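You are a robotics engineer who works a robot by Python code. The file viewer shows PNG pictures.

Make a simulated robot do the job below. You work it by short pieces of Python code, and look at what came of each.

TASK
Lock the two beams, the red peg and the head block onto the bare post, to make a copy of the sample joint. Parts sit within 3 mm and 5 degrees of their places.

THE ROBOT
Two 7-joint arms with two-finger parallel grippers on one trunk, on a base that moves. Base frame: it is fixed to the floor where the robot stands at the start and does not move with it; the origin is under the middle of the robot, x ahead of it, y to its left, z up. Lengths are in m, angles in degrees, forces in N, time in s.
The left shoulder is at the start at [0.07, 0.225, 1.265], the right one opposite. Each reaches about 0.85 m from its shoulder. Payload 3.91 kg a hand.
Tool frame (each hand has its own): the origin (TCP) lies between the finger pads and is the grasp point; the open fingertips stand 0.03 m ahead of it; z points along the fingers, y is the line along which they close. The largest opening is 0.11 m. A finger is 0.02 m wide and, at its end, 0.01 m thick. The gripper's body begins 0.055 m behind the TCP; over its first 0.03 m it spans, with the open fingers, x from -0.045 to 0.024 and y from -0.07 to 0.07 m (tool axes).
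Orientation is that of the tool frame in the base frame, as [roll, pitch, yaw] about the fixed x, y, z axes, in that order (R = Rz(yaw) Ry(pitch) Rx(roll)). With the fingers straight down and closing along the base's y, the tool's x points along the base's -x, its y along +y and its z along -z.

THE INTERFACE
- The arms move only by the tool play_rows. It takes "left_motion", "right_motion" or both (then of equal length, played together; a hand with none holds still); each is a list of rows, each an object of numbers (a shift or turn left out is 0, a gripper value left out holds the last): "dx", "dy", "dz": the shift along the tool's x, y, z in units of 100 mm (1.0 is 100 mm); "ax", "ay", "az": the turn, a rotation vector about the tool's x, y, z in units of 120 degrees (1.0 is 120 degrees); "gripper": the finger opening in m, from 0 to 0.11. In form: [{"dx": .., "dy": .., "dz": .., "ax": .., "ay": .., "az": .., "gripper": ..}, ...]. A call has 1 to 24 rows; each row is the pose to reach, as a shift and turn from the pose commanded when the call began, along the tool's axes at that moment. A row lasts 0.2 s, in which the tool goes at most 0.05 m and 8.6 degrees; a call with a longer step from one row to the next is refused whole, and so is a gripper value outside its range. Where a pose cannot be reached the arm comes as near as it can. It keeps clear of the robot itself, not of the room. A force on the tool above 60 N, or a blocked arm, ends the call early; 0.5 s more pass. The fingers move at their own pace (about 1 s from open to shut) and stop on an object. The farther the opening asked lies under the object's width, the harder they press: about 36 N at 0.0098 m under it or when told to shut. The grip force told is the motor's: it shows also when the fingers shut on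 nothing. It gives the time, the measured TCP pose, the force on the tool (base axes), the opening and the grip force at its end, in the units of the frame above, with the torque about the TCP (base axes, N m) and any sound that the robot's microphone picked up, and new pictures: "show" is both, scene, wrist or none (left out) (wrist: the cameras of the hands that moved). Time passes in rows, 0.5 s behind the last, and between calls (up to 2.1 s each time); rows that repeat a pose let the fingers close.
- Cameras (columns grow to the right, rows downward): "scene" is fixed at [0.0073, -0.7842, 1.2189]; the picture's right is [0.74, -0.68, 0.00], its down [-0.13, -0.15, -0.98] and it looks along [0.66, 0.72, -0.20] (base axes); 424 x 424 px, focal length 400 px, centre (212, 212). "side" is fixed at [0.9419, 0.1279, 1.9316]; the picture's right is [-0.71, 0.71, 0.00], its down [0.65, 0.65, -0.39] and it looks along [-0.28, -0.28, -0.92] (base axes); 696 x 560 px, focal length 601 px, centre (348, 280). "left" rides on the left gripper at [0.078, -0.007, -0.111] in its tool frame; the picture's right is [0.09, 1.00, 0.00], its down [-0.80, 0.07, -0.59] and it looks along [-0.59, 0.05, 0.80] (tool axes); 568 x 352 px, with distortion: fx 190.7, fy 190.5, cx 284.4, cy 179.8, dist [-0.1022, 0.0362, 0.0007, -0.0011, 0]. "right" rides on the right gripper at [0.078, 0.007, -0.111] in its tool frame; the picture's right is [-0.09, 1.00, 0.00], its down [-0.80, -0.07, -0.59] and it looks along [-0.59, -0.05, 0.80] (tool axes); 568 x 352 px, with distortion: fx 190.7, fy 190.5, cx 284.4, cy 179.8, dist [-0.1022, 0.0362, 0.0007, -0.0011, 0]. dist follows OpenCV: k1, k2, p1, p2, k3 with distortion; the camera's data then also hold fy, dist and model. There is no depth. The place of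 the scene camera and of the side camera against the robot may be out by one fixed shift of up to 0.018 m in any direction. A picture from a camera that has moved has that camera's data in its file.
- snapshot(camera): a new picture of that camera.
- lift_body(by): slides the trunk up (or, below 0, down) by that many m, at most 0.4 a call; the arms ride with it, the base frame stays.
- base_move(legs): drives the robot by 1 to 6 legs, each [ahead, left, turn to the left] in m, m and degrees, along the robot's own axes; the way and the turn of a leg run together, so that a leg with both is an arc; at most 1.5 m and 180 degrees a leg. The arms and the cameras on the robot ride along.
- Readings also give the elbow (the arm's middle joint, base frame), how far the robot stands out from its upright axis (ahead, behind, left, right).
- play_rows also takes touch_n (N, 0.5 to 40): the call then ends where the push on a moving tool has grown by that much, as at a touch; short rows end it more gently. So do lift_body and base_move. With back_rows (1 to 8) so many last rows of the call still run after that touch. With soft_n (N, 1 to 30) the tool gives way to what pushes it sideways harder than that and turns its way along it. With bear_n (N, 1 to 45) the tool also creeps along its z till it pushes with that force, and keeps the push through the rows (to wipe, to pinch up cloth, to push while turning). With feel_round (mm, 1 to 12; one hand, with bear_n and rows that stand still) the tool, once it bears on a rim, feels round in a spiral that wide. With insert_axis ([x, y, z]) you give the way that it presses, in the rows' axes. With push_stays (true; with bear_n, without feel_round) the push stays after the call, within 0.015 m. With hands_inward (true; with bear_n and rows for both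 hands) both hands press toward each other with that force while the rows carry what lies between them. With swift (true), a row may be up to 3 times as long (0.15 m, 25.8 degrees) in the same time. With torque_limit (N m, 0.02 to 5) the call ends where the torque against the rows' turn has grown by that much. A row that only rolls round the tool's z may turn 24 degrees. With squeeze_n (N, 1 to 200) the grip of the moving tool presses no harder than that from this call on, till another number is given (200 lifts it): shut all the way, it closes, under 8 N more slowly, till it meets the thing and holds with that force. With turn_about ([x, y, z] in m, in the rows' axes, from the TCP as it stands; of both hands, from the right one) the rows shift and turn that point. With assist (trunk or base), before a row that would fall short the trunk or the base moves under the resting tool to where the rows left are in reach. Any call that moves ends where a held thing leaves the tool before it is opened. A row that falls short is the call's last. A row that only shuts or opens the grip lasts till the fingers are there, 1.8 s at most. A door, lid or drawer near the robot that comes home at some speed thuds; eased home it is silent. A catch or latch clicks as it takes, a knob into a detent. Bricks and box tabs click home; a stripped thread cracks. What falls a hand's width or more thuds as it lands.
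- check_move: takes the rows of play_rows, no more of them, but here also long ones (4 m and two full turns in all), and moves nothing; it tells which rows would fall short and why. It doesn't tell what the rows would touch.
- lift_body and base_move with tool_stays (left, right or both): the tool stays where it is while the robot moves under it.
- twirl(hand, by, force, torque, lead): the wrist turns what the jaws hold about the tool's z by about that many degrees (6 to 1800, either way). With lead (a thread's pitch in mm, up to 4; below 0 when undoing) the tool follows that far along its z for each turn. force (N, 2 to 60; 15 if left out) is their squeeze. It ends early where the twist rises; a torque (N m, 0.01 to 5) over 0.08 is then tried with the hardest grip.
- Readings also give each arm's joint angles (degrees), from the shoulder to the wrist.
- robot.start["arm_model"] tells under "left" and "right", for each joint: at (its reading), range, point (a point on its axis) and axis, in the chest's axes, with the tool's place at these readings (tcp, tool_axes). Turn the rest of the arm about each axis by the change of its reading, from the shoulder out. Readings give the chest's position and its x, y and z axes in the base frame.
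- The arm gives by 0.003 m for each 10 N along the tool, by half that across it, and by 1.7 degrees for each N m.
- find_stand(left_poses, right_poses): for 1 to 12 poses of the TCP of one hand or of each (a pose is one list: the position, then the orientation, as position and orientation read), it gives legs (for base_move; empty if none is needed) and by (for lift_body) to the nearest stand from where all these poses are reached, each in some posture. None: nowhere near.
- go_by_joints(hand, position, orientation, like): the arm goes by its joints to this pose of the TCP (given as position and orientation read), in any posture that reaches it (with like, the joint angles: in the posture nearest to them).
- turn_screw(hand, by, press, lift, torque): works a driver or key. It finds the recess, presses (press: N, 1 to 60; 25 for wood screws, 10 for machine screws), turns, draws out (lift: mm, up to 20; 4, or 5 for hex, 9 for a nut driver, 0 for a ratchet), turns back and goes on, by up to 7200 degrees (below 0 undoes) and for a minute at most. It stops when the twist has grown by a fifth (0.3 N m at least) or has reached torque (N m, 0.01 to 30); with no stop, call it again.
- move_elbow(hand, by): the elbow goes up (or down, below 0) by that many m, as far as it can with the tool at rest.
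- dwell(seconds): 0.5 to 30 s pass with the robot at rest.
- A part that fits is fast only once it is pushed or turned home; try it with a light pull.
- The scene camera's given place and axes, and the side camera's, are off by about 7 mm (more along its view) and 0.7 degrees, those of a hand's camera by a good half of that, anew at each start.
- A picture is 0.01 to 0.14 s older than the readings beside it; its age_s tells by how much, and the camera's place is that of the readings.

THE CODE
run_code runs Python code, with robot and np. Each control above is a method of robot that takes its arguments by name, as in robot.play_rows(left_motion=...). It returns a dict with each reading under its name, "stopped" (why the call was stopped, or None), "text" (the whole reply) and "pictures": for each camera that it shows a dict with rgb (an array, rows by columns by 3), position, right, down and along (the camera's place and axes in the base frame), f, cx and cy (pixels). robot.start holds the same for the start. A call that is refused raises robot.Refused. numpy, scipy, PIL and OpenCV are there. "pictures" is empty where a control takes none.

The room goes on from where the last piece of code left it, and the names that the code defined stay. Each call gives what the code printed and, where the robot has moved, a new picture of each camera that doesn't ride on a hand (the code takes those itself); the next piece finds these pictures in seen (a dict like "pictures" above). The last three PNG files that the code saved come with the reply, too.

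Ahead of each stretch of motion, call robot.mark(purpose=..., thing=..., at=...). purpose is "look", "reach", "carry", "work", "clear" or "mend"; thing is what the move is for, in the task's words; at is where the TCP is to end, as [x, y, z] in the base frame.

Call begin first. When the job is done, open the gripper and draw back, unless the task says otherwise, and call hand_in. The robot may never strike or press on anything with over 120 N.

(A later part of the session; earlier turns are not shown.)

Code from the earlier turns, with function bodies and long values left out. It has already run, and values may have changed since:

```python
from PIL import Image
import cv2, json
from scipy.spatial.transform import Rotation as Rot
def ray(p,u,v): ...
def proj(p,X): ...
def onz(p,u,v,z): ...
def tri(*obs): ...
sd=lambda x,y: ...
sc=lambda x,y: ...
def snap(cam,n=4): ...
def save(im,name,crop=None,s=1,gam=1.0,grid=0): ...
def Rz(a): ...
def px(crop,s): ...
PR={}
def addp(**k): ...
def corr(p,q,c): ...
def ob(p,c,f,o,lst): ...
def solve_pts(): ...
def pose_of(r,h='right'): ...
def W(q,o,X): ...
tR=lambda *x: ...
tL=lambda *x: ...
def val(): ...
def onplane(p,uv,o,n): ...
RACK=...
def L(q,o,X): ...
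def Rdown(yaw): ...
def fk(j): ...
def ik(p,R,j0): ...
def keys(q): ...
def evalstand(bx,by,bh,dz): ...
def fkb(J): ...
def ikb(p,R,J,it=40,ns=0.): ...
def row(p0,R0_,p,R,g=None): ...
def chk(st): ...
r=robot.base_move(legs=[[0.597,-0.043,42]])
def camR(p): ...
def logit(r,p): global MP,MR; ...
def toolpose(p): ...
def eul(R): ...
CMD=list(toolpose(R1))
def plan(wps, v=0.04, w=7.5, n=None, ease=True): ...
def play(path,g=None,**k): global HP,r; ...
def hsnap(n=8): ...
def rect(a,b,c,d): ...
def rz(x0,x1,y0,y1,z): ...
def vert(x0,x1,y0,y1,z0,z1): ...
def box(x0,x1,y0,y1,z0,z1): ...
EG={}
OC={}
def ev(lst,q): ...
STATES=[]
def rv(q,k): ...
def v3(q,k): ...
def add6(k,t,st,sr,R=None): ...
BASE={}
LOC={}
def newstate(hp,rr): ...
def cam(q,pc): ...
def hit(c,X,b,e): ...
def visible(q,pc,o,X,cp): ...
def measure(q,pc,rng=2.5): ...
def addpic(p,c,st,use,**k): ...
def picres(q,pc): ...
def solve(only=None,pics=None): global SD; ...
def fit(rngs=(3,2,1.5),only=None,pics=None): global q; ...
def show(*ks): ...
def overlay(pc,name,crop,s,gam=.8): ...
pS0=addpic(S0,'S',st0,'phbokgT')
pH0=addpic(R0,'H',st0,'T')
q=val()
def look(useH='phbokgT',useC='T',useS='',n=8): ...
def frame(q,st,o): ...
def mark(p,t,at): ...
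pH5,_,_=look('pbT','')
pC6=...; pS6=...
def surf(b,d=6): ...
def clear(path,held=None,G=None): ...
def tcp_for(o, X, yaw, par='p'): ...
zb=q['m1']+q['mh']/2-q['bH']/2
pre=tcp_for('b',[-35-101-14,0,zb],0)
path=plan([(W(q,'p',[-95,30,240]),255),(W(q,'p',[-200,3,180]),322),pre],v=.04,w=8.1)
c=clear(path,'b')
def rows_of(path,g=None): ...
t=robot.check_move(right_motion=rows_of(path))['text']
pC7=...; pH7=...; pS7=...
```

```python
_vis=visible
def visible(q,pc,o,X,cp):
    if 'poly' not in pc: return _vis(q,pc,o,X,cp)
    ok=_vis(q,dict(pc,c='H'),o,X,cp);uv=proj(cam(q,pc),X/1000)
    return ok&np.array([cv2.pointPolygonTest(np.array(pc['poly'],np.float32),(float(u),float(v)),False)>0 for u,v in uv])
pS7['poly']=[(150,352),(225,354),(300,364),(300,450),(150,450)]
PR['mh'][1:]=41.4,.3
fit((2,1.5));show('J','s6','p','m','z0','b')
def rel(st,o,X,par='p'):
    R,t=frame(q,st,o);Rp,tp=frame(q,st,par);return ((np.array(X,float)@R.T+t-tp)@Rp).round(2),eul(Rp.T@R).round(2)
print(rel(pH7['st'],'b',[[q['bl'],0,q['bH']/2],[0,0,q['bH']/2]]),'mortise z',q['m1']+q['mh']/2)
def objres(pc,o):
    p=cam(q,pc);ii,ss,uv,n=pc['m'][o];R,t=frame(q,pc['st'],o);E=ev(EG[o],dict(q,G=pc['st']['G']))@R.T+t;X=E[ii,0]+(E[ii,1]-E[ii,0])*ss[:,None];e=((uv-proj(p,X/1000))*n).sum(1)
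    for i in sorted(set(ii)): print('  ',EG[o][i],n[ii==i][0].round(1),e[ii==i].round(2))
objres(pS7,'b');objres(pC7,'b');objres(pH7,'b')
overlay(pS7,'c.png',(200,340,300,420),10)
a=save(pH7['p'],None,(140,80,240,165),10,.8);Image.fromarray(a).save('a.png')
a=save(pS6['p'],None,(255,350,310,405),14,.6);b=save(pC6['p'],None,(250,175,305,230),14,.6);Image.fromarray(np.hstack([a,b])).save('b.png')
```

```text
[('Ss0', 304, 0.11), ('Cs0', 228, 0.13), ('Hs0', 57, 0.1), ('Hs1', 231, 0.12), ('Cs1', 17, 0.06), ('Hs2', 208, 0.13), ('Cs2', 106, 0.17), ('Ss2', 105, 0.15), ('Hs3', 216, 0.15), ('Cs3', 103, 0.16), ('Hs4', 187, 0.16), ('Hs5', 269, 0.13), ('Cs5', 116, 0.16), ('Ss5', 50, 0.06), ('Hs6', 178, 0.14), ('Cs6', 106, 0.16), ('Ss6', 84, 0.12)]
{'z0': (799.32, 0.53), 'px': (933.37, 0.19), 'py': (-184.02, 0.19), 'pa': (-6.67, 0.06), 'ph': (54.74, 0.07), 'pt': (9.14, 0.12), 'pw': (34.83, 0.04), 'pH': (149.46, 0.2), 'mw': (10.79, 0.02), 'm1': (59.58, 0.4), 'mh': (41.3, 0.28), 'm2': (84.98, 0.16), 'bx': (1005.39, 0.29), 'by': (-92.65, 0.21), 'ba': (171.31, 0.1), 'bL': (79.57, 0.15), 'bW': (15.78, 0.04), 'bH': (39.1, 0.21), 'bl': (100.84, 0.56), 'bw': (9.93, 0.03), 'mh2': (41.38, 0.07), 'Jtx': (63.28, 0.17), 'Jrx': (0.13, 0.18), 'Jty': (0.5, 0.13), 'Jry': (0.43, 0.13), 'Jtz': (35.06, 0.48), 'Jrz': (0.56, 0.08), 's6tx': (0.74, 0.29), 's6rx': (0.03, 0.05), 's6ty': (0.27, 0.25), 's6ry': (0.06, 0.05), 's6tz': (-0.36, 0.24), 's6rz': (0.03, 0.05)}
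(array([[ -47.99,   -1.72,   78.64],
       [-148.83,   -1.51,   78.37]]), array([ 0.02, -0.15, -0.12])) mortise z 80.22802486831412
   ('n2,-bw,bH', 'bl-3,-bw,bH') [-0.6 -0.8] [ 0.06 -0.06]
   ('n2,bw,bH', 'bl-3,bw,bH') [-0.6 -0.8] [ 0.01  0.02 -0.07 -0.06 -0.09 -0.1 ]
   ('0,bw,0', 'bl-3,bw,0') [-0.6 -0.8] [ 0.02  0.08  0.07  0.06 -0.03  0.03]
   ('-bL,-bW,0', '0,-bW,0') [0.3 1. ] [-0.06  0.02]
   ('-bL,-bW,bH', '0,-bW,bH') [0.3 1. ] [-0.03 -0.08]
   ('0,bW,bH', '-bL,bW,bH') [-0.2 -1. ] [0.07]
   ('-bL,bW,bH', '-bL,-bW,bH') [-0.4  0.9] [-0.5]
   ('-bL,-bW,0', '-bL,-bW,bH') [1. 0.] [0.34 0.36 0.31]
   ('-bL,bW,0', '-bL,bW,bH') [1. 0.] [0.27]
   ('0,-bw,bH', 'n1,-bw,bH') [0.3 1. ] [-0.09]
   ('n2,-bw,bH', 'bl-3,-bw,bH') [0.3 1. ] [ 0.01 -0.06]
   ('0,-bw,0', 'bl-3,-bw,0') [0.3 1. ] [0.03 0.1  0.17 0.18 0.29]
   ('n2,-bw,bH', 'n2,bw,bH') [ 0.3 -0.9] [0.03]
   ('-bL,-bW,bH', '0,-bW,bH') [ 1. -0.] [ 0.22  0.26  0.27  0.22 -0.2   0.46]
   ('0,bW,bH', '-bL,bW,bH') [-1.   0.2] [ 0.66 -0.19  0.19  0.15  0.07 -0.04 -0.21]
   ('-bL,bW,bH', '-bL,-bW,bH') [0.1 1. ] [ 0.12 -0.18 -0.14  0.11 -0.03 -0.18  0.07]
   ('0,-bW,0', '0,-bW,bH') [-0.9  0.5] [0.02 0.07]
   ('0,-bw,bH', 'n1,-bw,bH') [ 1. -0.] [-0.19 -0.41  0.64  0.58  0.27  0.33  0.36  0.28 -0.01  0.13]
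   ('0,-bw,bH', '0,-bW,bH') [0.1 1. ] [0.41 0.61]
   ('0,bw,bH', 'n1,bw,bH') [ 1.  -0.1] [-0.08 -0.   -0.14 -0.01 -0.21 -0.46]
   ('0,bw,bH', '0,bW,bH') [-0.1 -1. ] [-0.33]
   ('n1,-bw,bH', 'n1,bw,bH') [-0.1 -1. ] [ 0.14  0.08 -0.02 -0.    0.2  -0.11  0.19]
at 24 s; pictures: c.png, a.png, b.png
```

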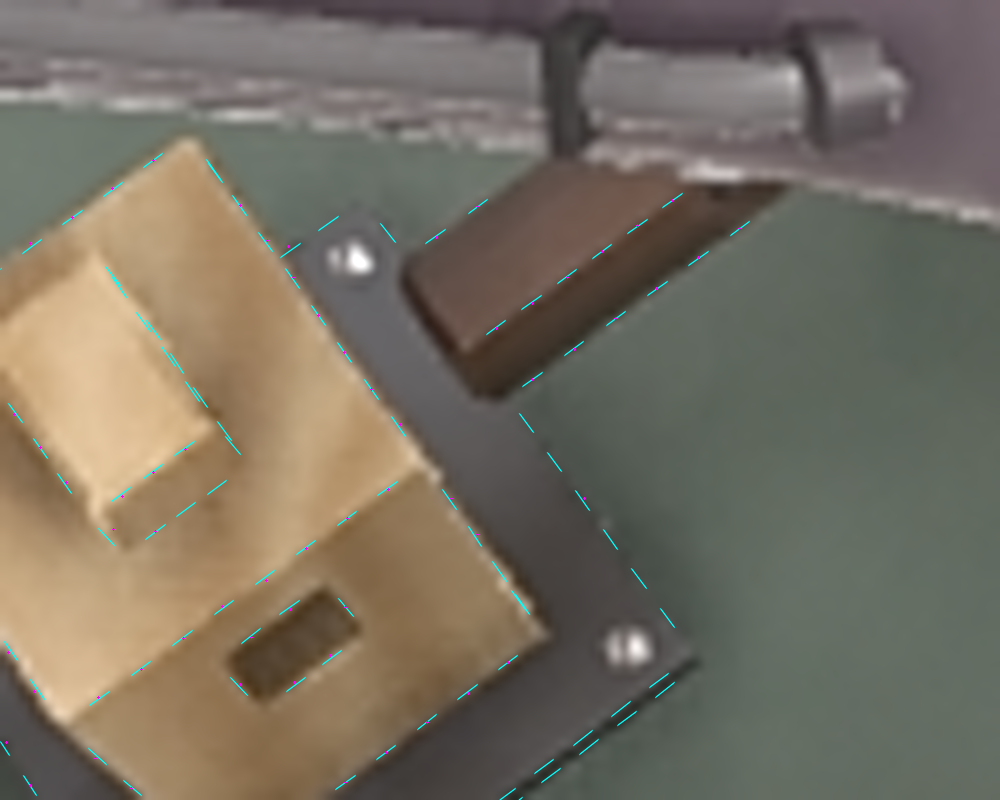

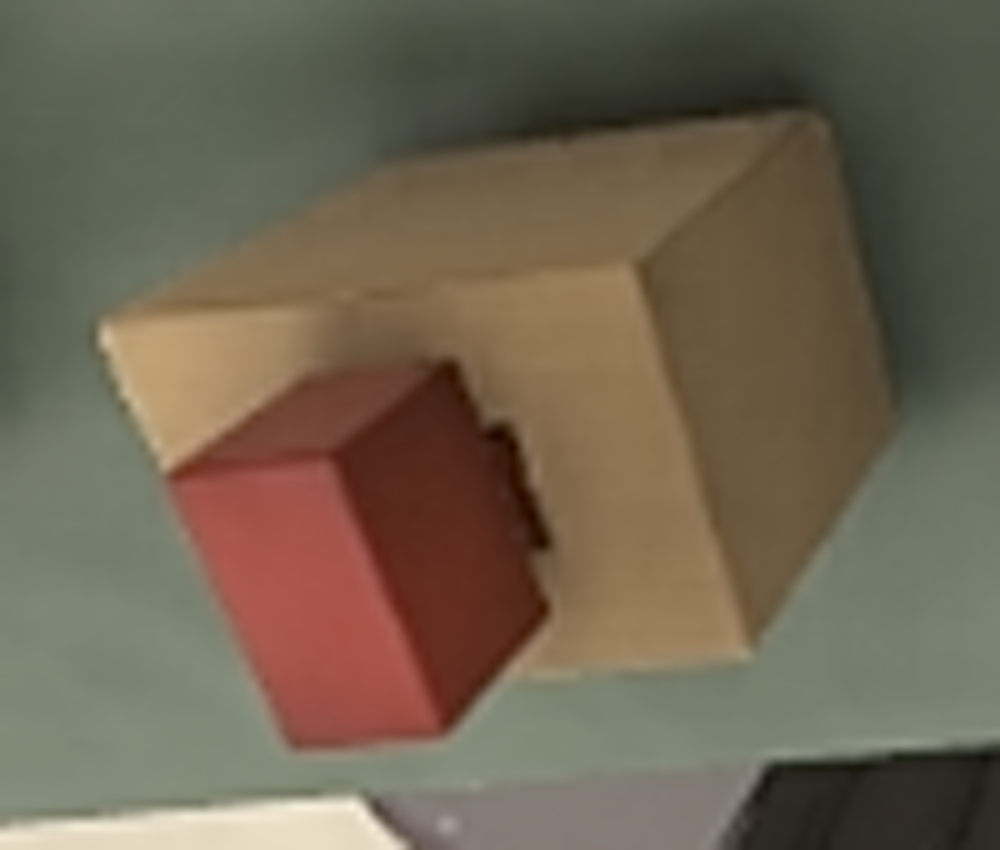

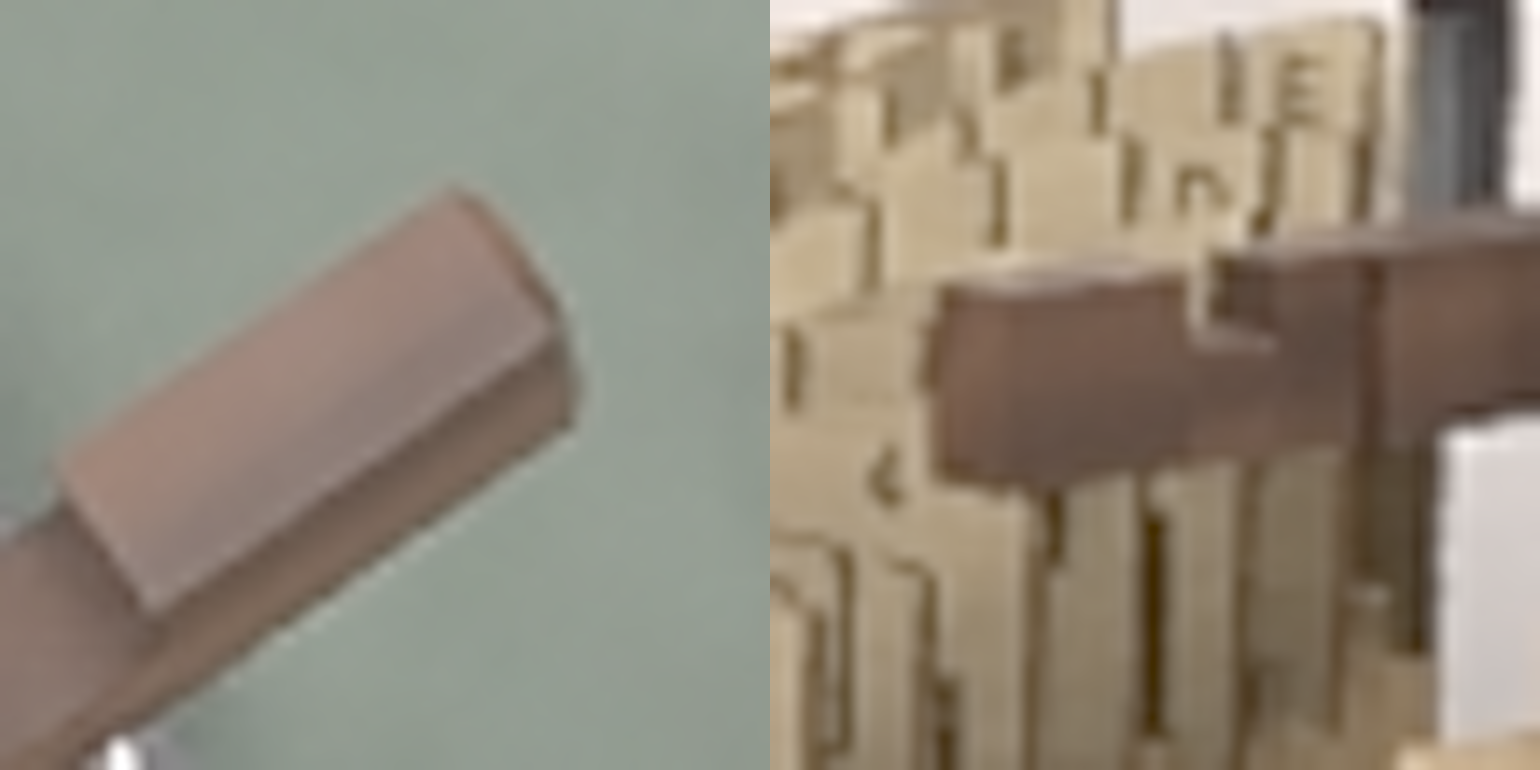

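```python
def cmd_for(pose,st=None):
    R,t=frame(q,st or STATES[-1],'T');return pose[0]+CMD[0]-t/1000,CMD[1]@R.T@pose[1]
zb=q['m1']+q['mh']/2-q['bH']/2
path=[cmd_for(tcp_for('b',[x,0,zb],0)) for x in(-144,-139,-134,-128,-120,-110,-100,-90,-80,-70,-60,-50,-42)]
clear(path,'b')
play(path,touch_n=8)
add6('K',v3(q,'Jt'),2,1,BASE['J']);LOC['b']=('T','K')
for i in 'xyz': PR['Kr'+i][0]=q['Jr'+i]
pH8,pC8,pS8=look('phbT','pbT','pb')
fit((3,1.5));show('J','K','s7')
print(rel(pH8['st'],'b',[[q['bl'],0,q['bH']/2],[0,0,q['bH']/2]]))
overlay(pH8,'a.png',(0,0,568,260),3);overlay(pC8,'b.png',(245,200,365,300),9)
```

```text
clearances {('hand', 'k'): (35.5, 4), ('hand', 'g'): (47.6, 3), ('held', 'p'): (0.0, 3), ('held', 'k'): (44.9, 5), ('hand', 'p'): (27.1, 13), ('held', 'o'): (44.0, 13)}
rows 13 stop stopped in row 13 (right hand): the force on the tool changed by as much as was asked; the commanded pose now lies on the row's line, as far along as the tool got | err mm [-19.    0.5  -0.7] deg [-0.06  0.19 -0.29]
time: 28.2
right_position: [0.8118, -0.1701, 0.8971]
right_orientation: [179.8, 0.6, -6.2]
right_ft_force: [0.5, 0.1, -0.7]
right_ft_torque: [0.0, 0.03, 0.0]
right_grip_width: 0.032
right_grasp_force: 36.2
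right_joint angles: [-3.9, 96.3, -111.0, 116.6, 25.6, -17.6, -52.3]
right_elbow: [0.964, -0.172, 1.4106]
right joints allow a turn about the tool's z of: [220.0, -120.0]
chest position: [0.5643, 0.1714, 1.3938]
stopped in row 13 (right hand): the force on the tool changed by as much as was asked; the commanded pose now lies on the row's line, as far along as the tool got
[('Ss0', 300, 0.1), ('Cs0', 227, 0.13), ('Hs0', 57, 0.1), ('Hs1', 231, 0.11), ('Cs1', 17, 0.07), ('Hs2', 208, 0.14), ('Cs2', 104, 0.16), ('Ss2', 102, 0.15), ('Hs3', 216, 0.14), ('Cs3', 103, 0.15), ('Hs4', 187, 0.16), ('Hs5', 267, 0.12), ('Cs5', 114, 0.14), ('Ss5', 50, 0.06), ('Hs6', 178, 0.14), ('Cs6', 106, 0.15), ('Ss6', 81, 0.12), ('Hs7', 231, 0.18), ('Cs7', 95, 0.18), ('Ss7', 54, 0.16)]
{'Jtx': (63.32, 0.16), 'Jrx': (0.14, 0.18), 'Jty': (0.47, 0.13), 'Jry': (0.43, 0.13), 'Jtz': (34.92, 0.46), 'Jrz': (0.55, 0.08), 'Ktx': (63.2, 0.21), 'Krx': (-0.05, 0.33), 'Kty': (0.42, 0.22), 'Kry': (0.76, 0.23), 'Ktz': (34.85, 0.51), 'Krz': (0.45, 0.14), 's7tx': (0.5, 0.23), 's7rx': (-0.0, 0.04), 's7ty': (0.27, 0.2), 's7ry': (-0.13, 0.04), 's7tz': (-0.43, 0.19), 's7rz': (0.03, 0.04)}
(array([[ 40.99,   0.01,  81.81],
       [-59.83,   0.07,  81.27]]), array([-0.18, -0.3 , -0.03]))
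at 28 s; pictures: scene, side, a.png, b.png
```

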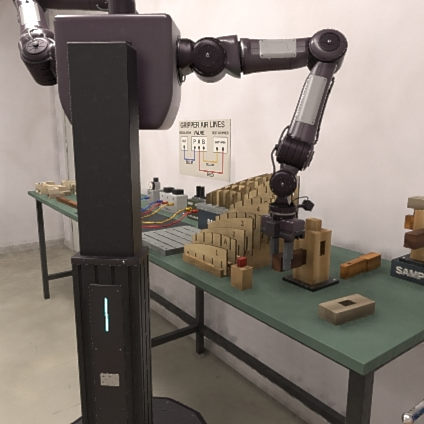

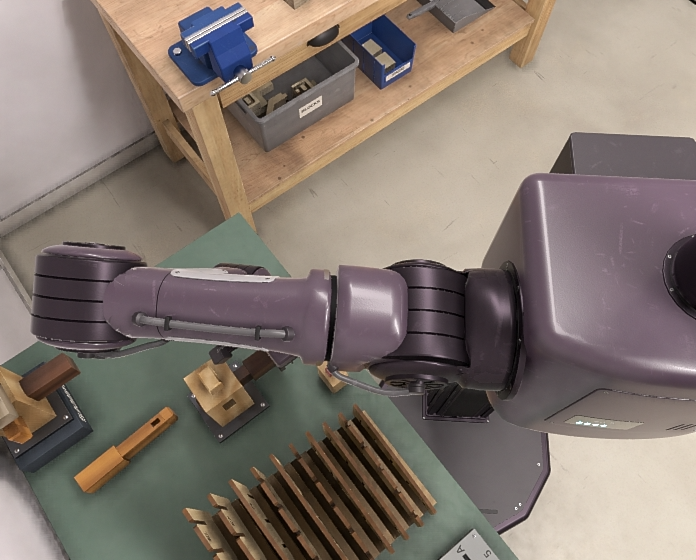

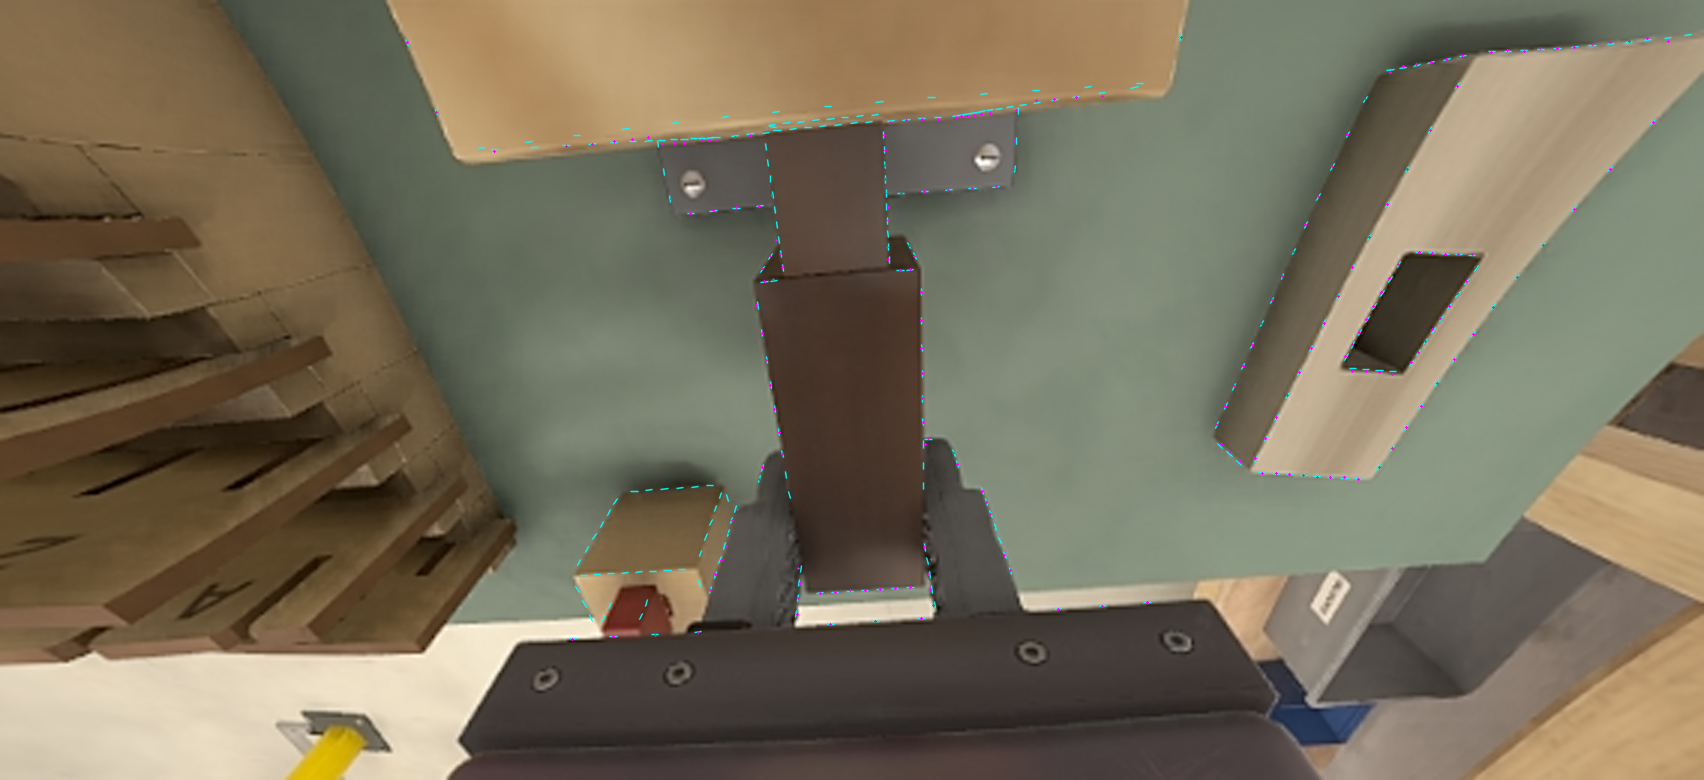

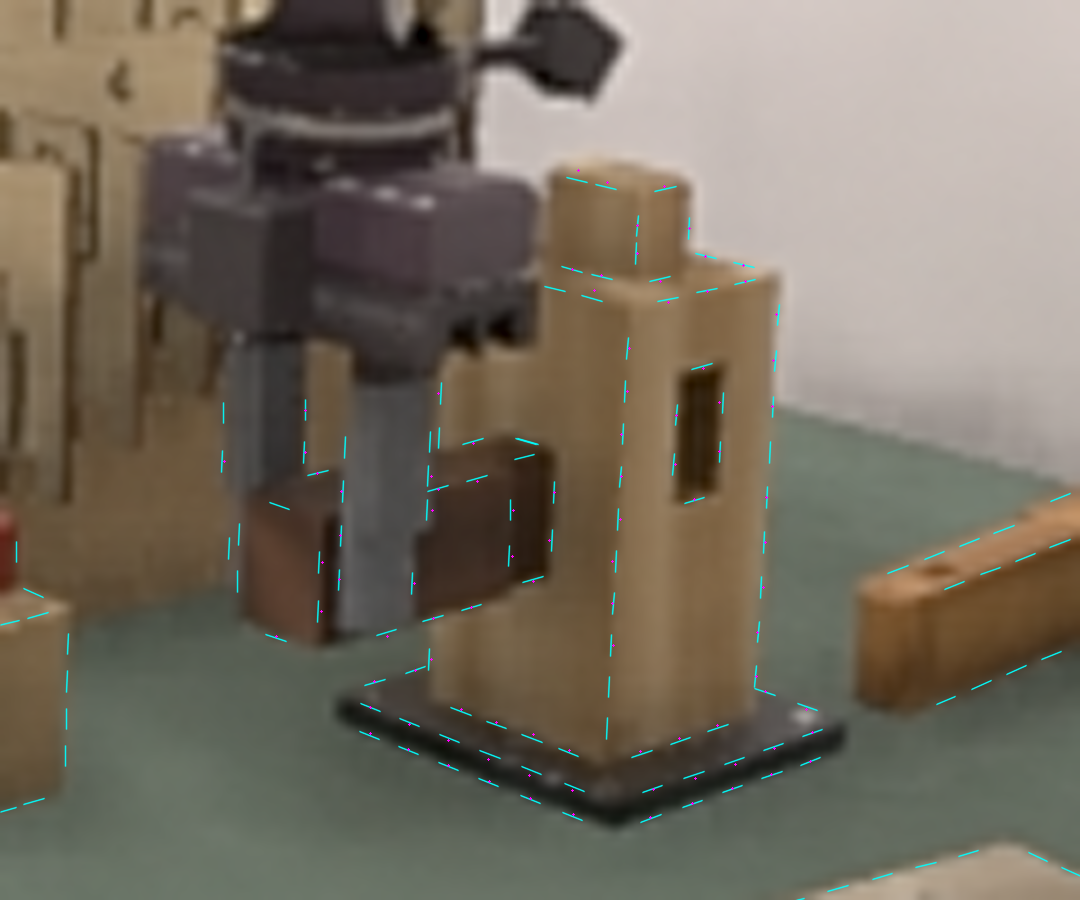

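```python
zb=q['m1']+q['mh']/2-q['bH']/2-.3
path=[cmd_for(tcp_for('b',[x,0,zb],0)) for x in(-60,-59,-56,-52,-48,-44,-41,-38,-36,-34.5,-33)]
clear(path,'b')
play(path,touch_n=10)
pH9,pC9,pS9=look('phbT','pbT','pb')
fit((3,1.5));show('K','s8','H','p')
print(rel(pH9['st'],'b',[[q['bl'],0,q['bH']/2],[0,0,q['bH']/2]]))
overlay(pH9,'a.png',(0,0,568,260),3);overlay(pC9,'b.png',(245,200,365,300),9);overlay(pH8,'c.png',(140,10,400,80),6)
```

```text
clearances {('hand', 'p'): (24.4, 10), ('hand', 'k'): (46.2, 1), ('held', 'p'): (0.0, 1), ('held', 'o'): (36.7, 11), ('held', 'k'): (51.2, 1)}
rows 11 stop None | err mm [-3.   0.3  1.3] deg [ 0.12 -0.31  0.2 ]
time: 30.7
right_position: [0.8361, -0.1725, 0.8957]
right_orientation: [-179.8, 0.6, -6.0]
right_ft_force: [-5.3, 0.5, -0.3]
right_ft_torque: [-0.01, 0.0, -0.1]
right_grip_width: 0.032
right_grasp_force: 36.5
right_joint angles: [-2.6, 98.6, -108.5, 115.2, 21.3, -14.5, -50.4]
right_elbow: [0.9619, -0.1761, 1.4224]
right joints allow a turn about the tool's z of: [220.0, -120.0]
chest position: [0.5628, 0.1723, 1.3938]
[('Ss0', 300, 0.1), ('Cs0', 226, 0.13), ('Hs0', 57, 0.11), ('Hs1', 230, 0.12), ('Cs1', 17, 0.08), ('Hs2', 206, 0.14), ('Cs2', 103, 0.16), ('Ss2', 101, 0.14), ('Hs3', 216, 0.14), ('Cs3', 102, 0.15), ('Hs4', 187, 0.16), ('Hs5', 267, 0.13), ('Cs5', 114, 0.14), ('Ss5', 49, 0.07), ('Hs6', 178, 0.14), ('Cs6', 106, 0.14), ('Ss6', 80, 0.11), ('Hs7', 230, 0.17), ('Cs7', 95, 0.15), ('Ss7', 54, 0.15), ('Hs8', 175, 0.12), ('Cs8', 79, 0.14), ('Ss8', 54, 0.17)]
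{'px': (933.03, 0.15), 'py': (-184.03, 0.16), 'pa': (-6.71, 0.05), 'ph': (54.66, 0.06), 'pt': (9.04, 0.11), 'pw': (34.84, 0.04), 'pH': (149.36, 0.18), 'Htx': (5.92, 0.13), 'Hrx': (-0.09, 0.03), 'Hty': (-0.87, 0.09), 'Hry': (0.12, 0.03), 'Htz': (-7.43, 0.4), 'Hrz': (-0.12, 0.04), 'Ktx': (63.25, 0.19), 'Krx': (-0.03, 0.29), 'Kty': (0.4, 0.19), 'Kry': (0.6, 0.2), 'Ktz': (34.79, 0.49), 'Krz': (0.39, 0.11), 's8tx': (0.28, 0.2), 's8rx': (0.01, 0.04), 's8ty': (-0.24, 0.17), 's8ry': (0.02, 0.04), 's8tz': (-0.27, 0.17), 's8rz': (0.03, 0.04)}
(array([[ 65.2 ,   0.47,  80.66],
       [-35.6 ,  -0.05,  80.7 ]]), array([0.18, 0.02, 0.29]))
at 31 s; pictures: scene, side, a.png, b.png, c.png
```

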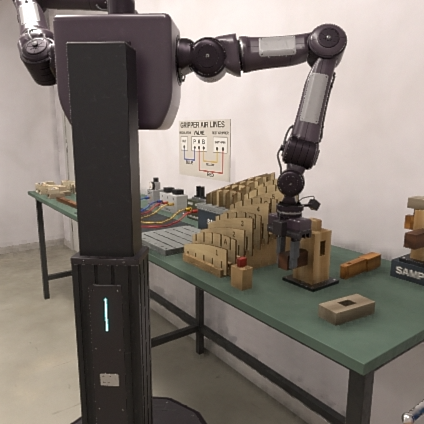

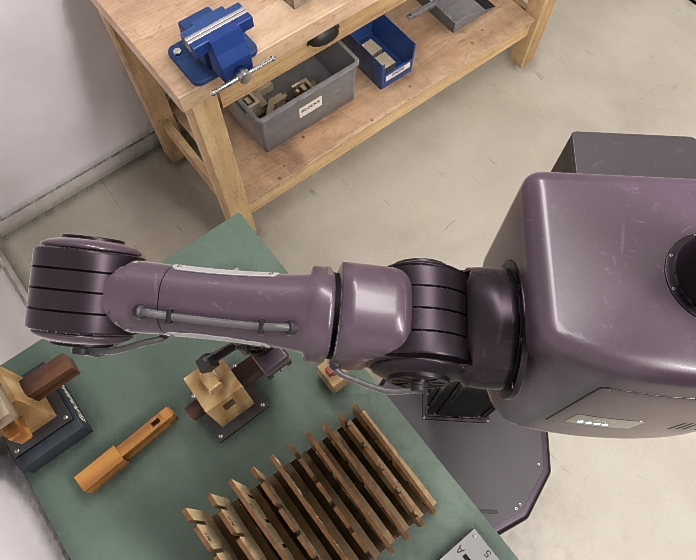

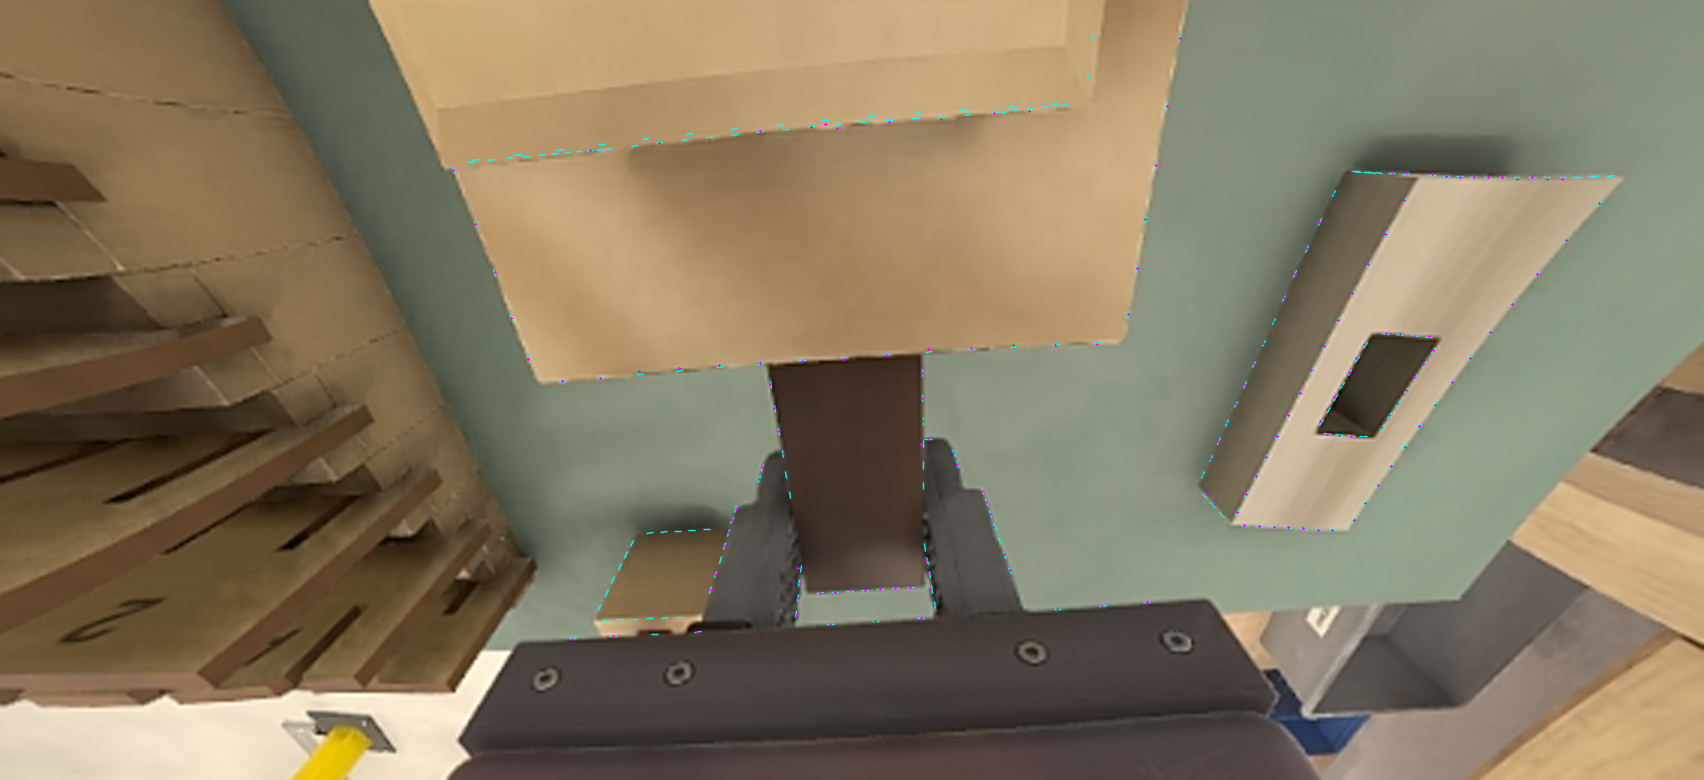

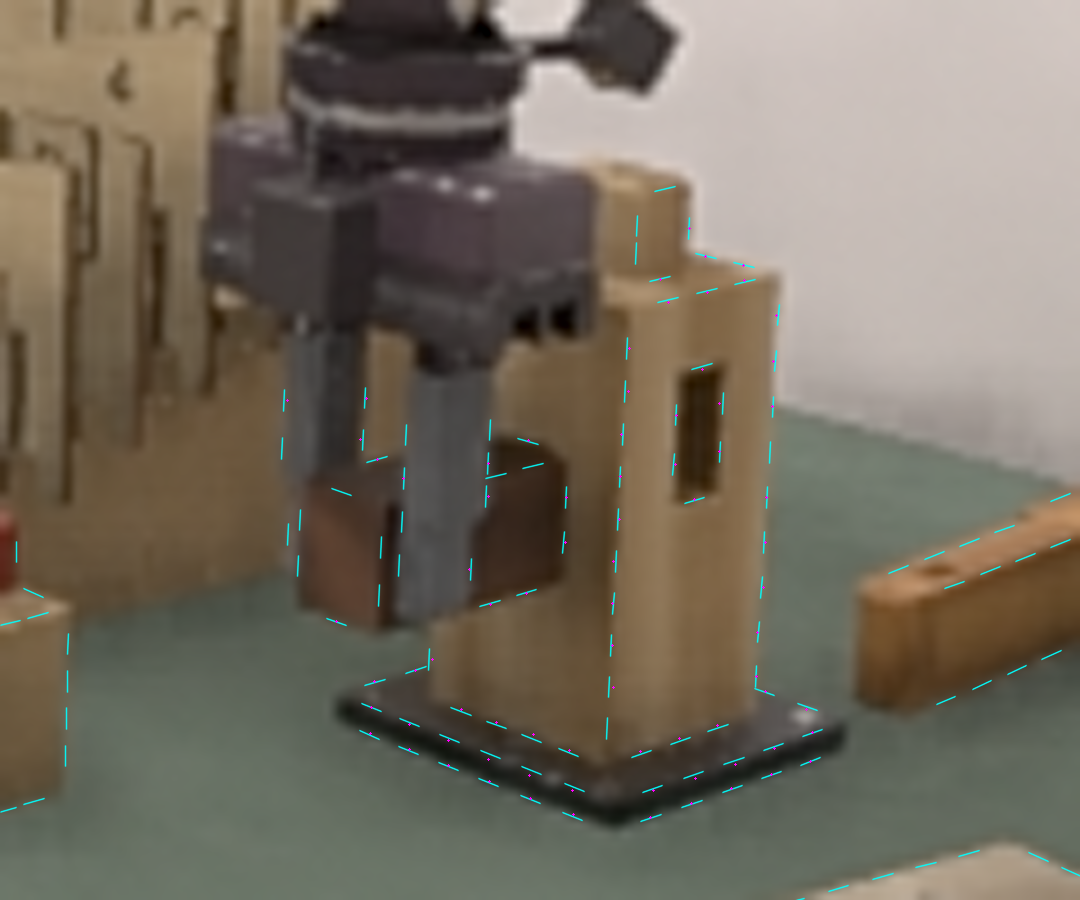

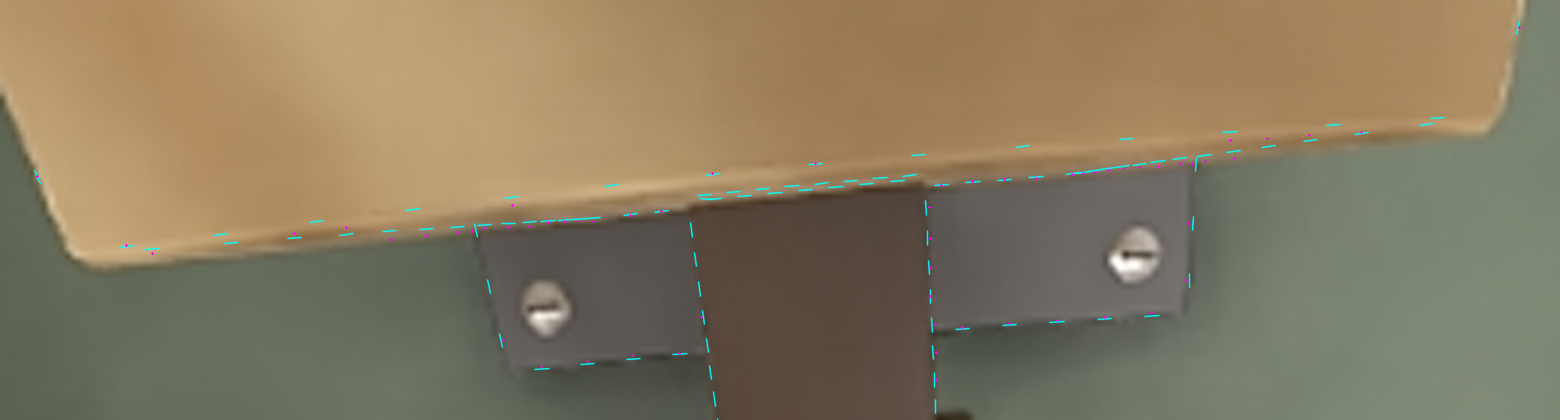

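```python
ex_=Rz(q['pa'])[:,0];ey_=Rz(q['pa'])[:,1];ez_=np.array([0,0,1.])
mark('work','brown beam',r['right_position'])
c0=CMD[0].copy()
play([(c0+ex_*d/1000,CMD[1]) for d in(2,4,5)],touch_n=15)
pH10,_,_=look('phbT','')
fit((2,1.5),only=['s9'],pics=[pH10])
print(rel(pH10['st'],'b',[[q['bl'],0,q['bH']/2],[0,0,q['bH']/2]]))
```

```text
rows 3 stop None | err mm [-7.  -0.   0.4] deg [ 0.17 -0.28  0.03]
time: 31.6
right_position: [0.8362, -0.1722, 0.8959]
right_orientation: [-179.7, 0.7, -6.1]
right_ft_force: [-13.7, 1.9, -0.6]
right_ft_torque: [-0.01, -0.13, -0.19]
right_grip_width: 0.032
right_grasp_force: 36.4
right_joint angles: [-2.5, 98.7, -108.2, 115.1, 20.8, -14.1, -50.0]
right_elbow: [0.962, -0.1746, 1.4229]
right joints allow a turn about the tool's z of: [220.0, -120.0]
chest position: [0.5602, 0.1724, 1.3952]
[('Hs9', 168, 0.19)]
(array([[ 65.68,   0.22,  80.62],
       [-35.12,   0.21,  80.88]]), array([0.28, 0.14, 0.  ]))
at 32 s; pictures: scene, side
```

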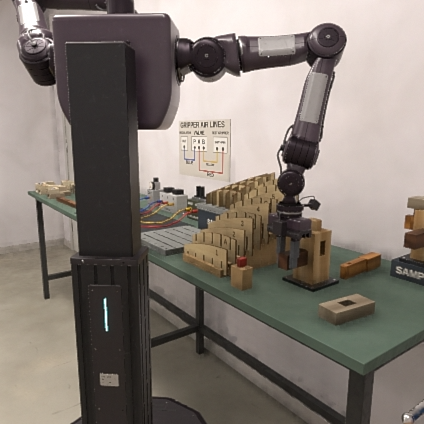

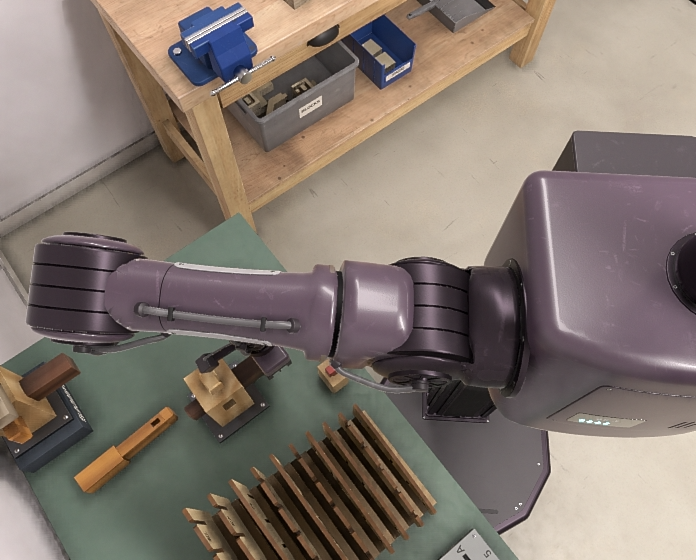

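```python
cS=cam(q,pS0);print('table back edge in o',L(q,'o',onz(cS,68,559,.8)).round(),L(q,'o',onz(cS,20,472,.8)).round())
mark('clear','brown beam',c0+ez_*.07)
c1=c0-ex_*.001
play([(c0+ex_*.001,CMD[1]),(c1,CMD[1]),(c1,CMD[1])],[None,None,.056])
add6('Q',(-35.1,0,60.3),2,1);LOC['b']=('p','Q')
oy=q['oa']+180
mark('reach','orange beam',W(q,'o',[-45,0,36]))
path=plan([(W(q,'p',[-98,0,150]),q['pa']+.5),(W(q,'p',[-50,-25,232]),q['pa']+1),(W(q,'p',[70,-35,232]),q['pa']+2),(W(q,'o',[-40,0,135]),oy)],v=.04)
c=clear(path,None,28);t=robot.check_move(right_motion=rows_of(path+[(W(q,'o',[-45,0,36]),Rdown(oy))]))['text'];print(t,len(path))
if c>8 and t=='every row is in reach' and r['right_grip_width']>.05:
    play(path)
    pH11,pC11,pS11=look('pboT','pboT','pb')
    overlay(pH11,'a.png',(0,0,568,260),3);overlay(pC11,'b.png',(245,200,395,300),8)
```

```text
table back edge in o [-167.  -79.    0.] [-156.  100.    0.]
rows 3 stop None | err mm [-0.2  0.   0.7] deg [-0.18 -0.44  0.58]
time: 33.0
right_position: [0.8381, -0.1721, 0.8957]
right_orientation: [179.9, 0.4, -5.7]
right_ft_force: [0.0, 0.7, 0.1]
right_ft_torque: [0.01, -0.03, 0.0]
right_grip_width: 0.0555
right_grasp_force: 0.1
right_joint angles: [-2.6, 98.6, -108.2, 115.4, 21.1, -15.0, -50.7]
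right_elbow: [0.9625, -0.1724, 1.4208]
right joints allow a turn about the tool's z of: [220.0, -120.0]
chest position: [0.5644, 0.172, 1.3946]
Traceback (most recent call last):
  File "code26", line 10, in <module>
    c=clear(path,None,28);t=robot.check_move(right_motion=rows_of(path+[(W(q,'o',[-45,0,36]),Rdown(oy))]))['text'];print(t,len(path))
  File "code20", line 10, in clear
    ob_=[(o,*frame(q,dict(st,loc=LOC),o),ev(OC[o],qq)) for o in OC if o not in('T',held)]
             ~~~~~^^^^^^^^^^^^^^^^^^^^^^
  File "code18", line 8, in frame
    R,t=frame(q,st,par);return R@rv(q,k+'r')@BASE[k],t+R@v3(q,k+'t')
                                 ~~^^^^^^^^^
  File "code14", line 34, in rv
    def rv(q,k): return Rot.from_rotvec(np.radians([q[k+i] for i in 'xyz'])).as_matrix()
                                                    ~^^^^^
KeyError: 'Qrx'
at 33 s; pictures: scene, side
```

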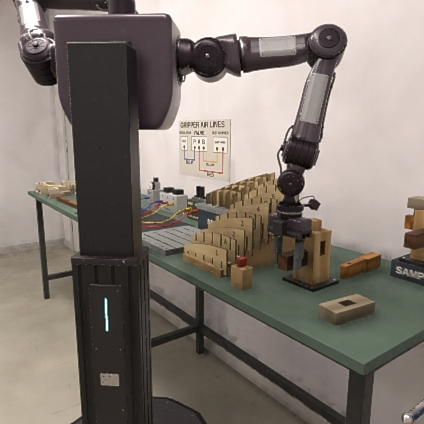

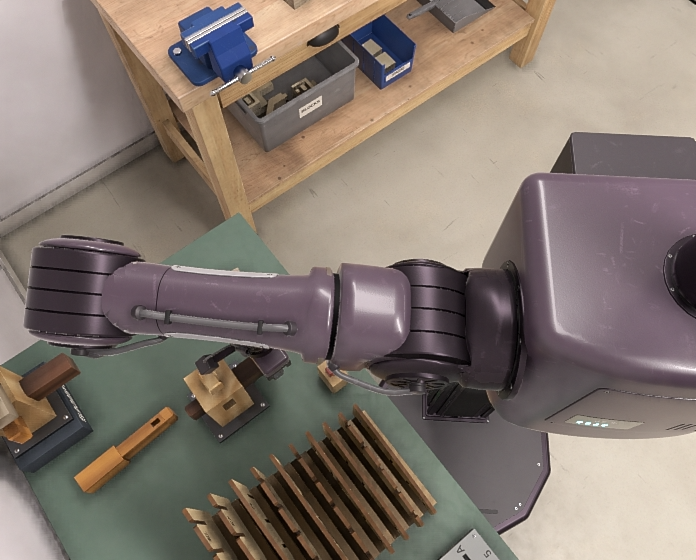

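```python
q=val()
pH10b,pC10b,pS10b=look('phbT','pbT','pb')
fit((2,1.5),only=['s10','Q'],pics=[pH10b,pC10b,pS10b]);show('Q')
print('wall foot in o',L(q,'o',onz(cS,52,331,0)).round(),L(q,'o',onz(cS,3,243,0)).round(),L(q,'o',onz(cam(q,pH0),200,178,0)).round())
path=plan([(W(q,'p',[-98,0,150]),q['pa']+.5),(W(q,'p',[-50,-25,232]),q['pa']+1),(W(q,'p',[70,-35,232]),q['pa']+2),(W(q,'o',[-36,0,135]),oy)],v=.04)
c=clear(path,None,28);t=robot.check_move(right_motion=rows_of(path+[(W(q,'o',[-40,0,36]),Rdown(oy))]))['text'];print(t,len(path))
if c>8 and t=='every row is in reach' and abs(q['Qtx']+35)<1 and L(q,'o',onz(cS,52,331,0))[0]<-155:
    play(path)
    pH11,pC11,pS11=look('pboT','pboT','pb')
    overlay(pH11,'a.png',(0,0,568,260),3);overlay(pC11,'b.png',(245,200,395,300),8)
```

```text
[('Hs10', 172, 0.14), ('Cs10', 90, 0.14), ('Ss10', 54, 0.15)]
{'Qtx': (-35.66, 0.25), 'Qrx': (-0.01, 0.51), 'Qty': (-0.12, 0.32), 'Qry': (-0.74, 0.41), 'Qtz': (60.5, 0.42), 'Qrz': (0.32, 0.13)}
wall foot in o [-107.  758. -800.] [ -65. 1159. -800.] [-103.  840. -800.]
clearances {('hand', 'p'): (24.6, 7), ('hand', 'b'): (12.6, 1), ('hand', 'sample'): (24.1, 14)}
every row is in reach 14
at 33 s; pictures: scene, side
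```

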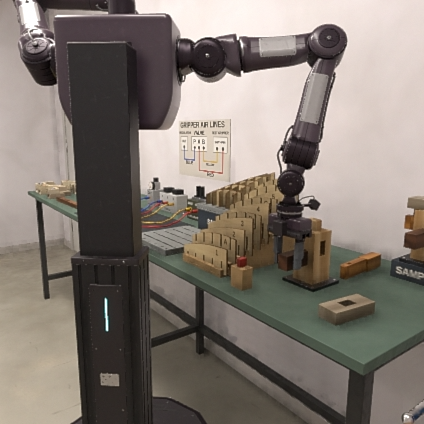

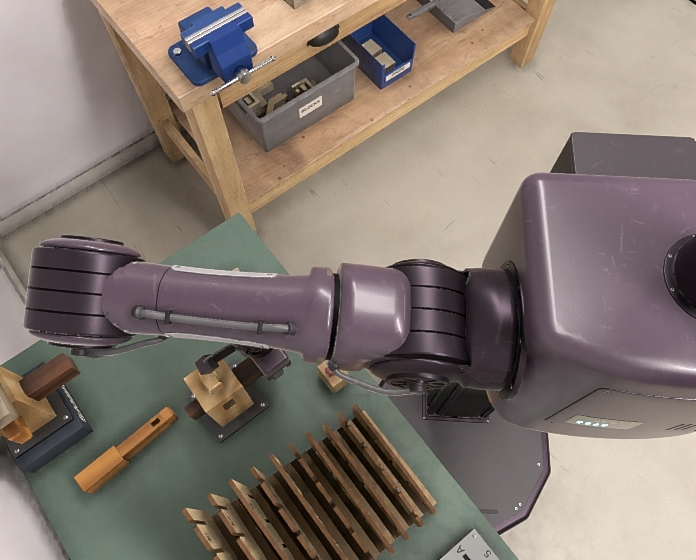

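```python
play(path)
pH11,pC11,pS11=look('pboT','pboT','pb')
overlay(pH11,'a.png',(0,0,568,260),3);overlay(pC11,'b.png',(245,200,395,300),8)
```

```text
rows 14 stop None | err mm [0.5 1.1 3. ] deg [-0.22 -0.18  0.31]
time: 36.3
right_position: [1.1665, -0.2395, 0.9382]
right_orientation: [179.8, -0.3, -2.4]
right_ft_force: [0.6, 1.0, 0.3]
right_ft_torque: [0.03, -0.01, -0.02]
right_grip_width: 0.0555
right_grasp_force: 0.0
right_joint angles: [-18.2, 100.6, -56.5, 71.3, -16.6, 27.6, -47.3]
right_elbow: [0.9824, -0.1521, 1.4276]
right joints allow a turn about the tool's z of: [230.0, -150.0]
chest position: [0.5665, 0.1724, 1.3941]
at 36 s; pictures: scene, side, a.png, b.png
```

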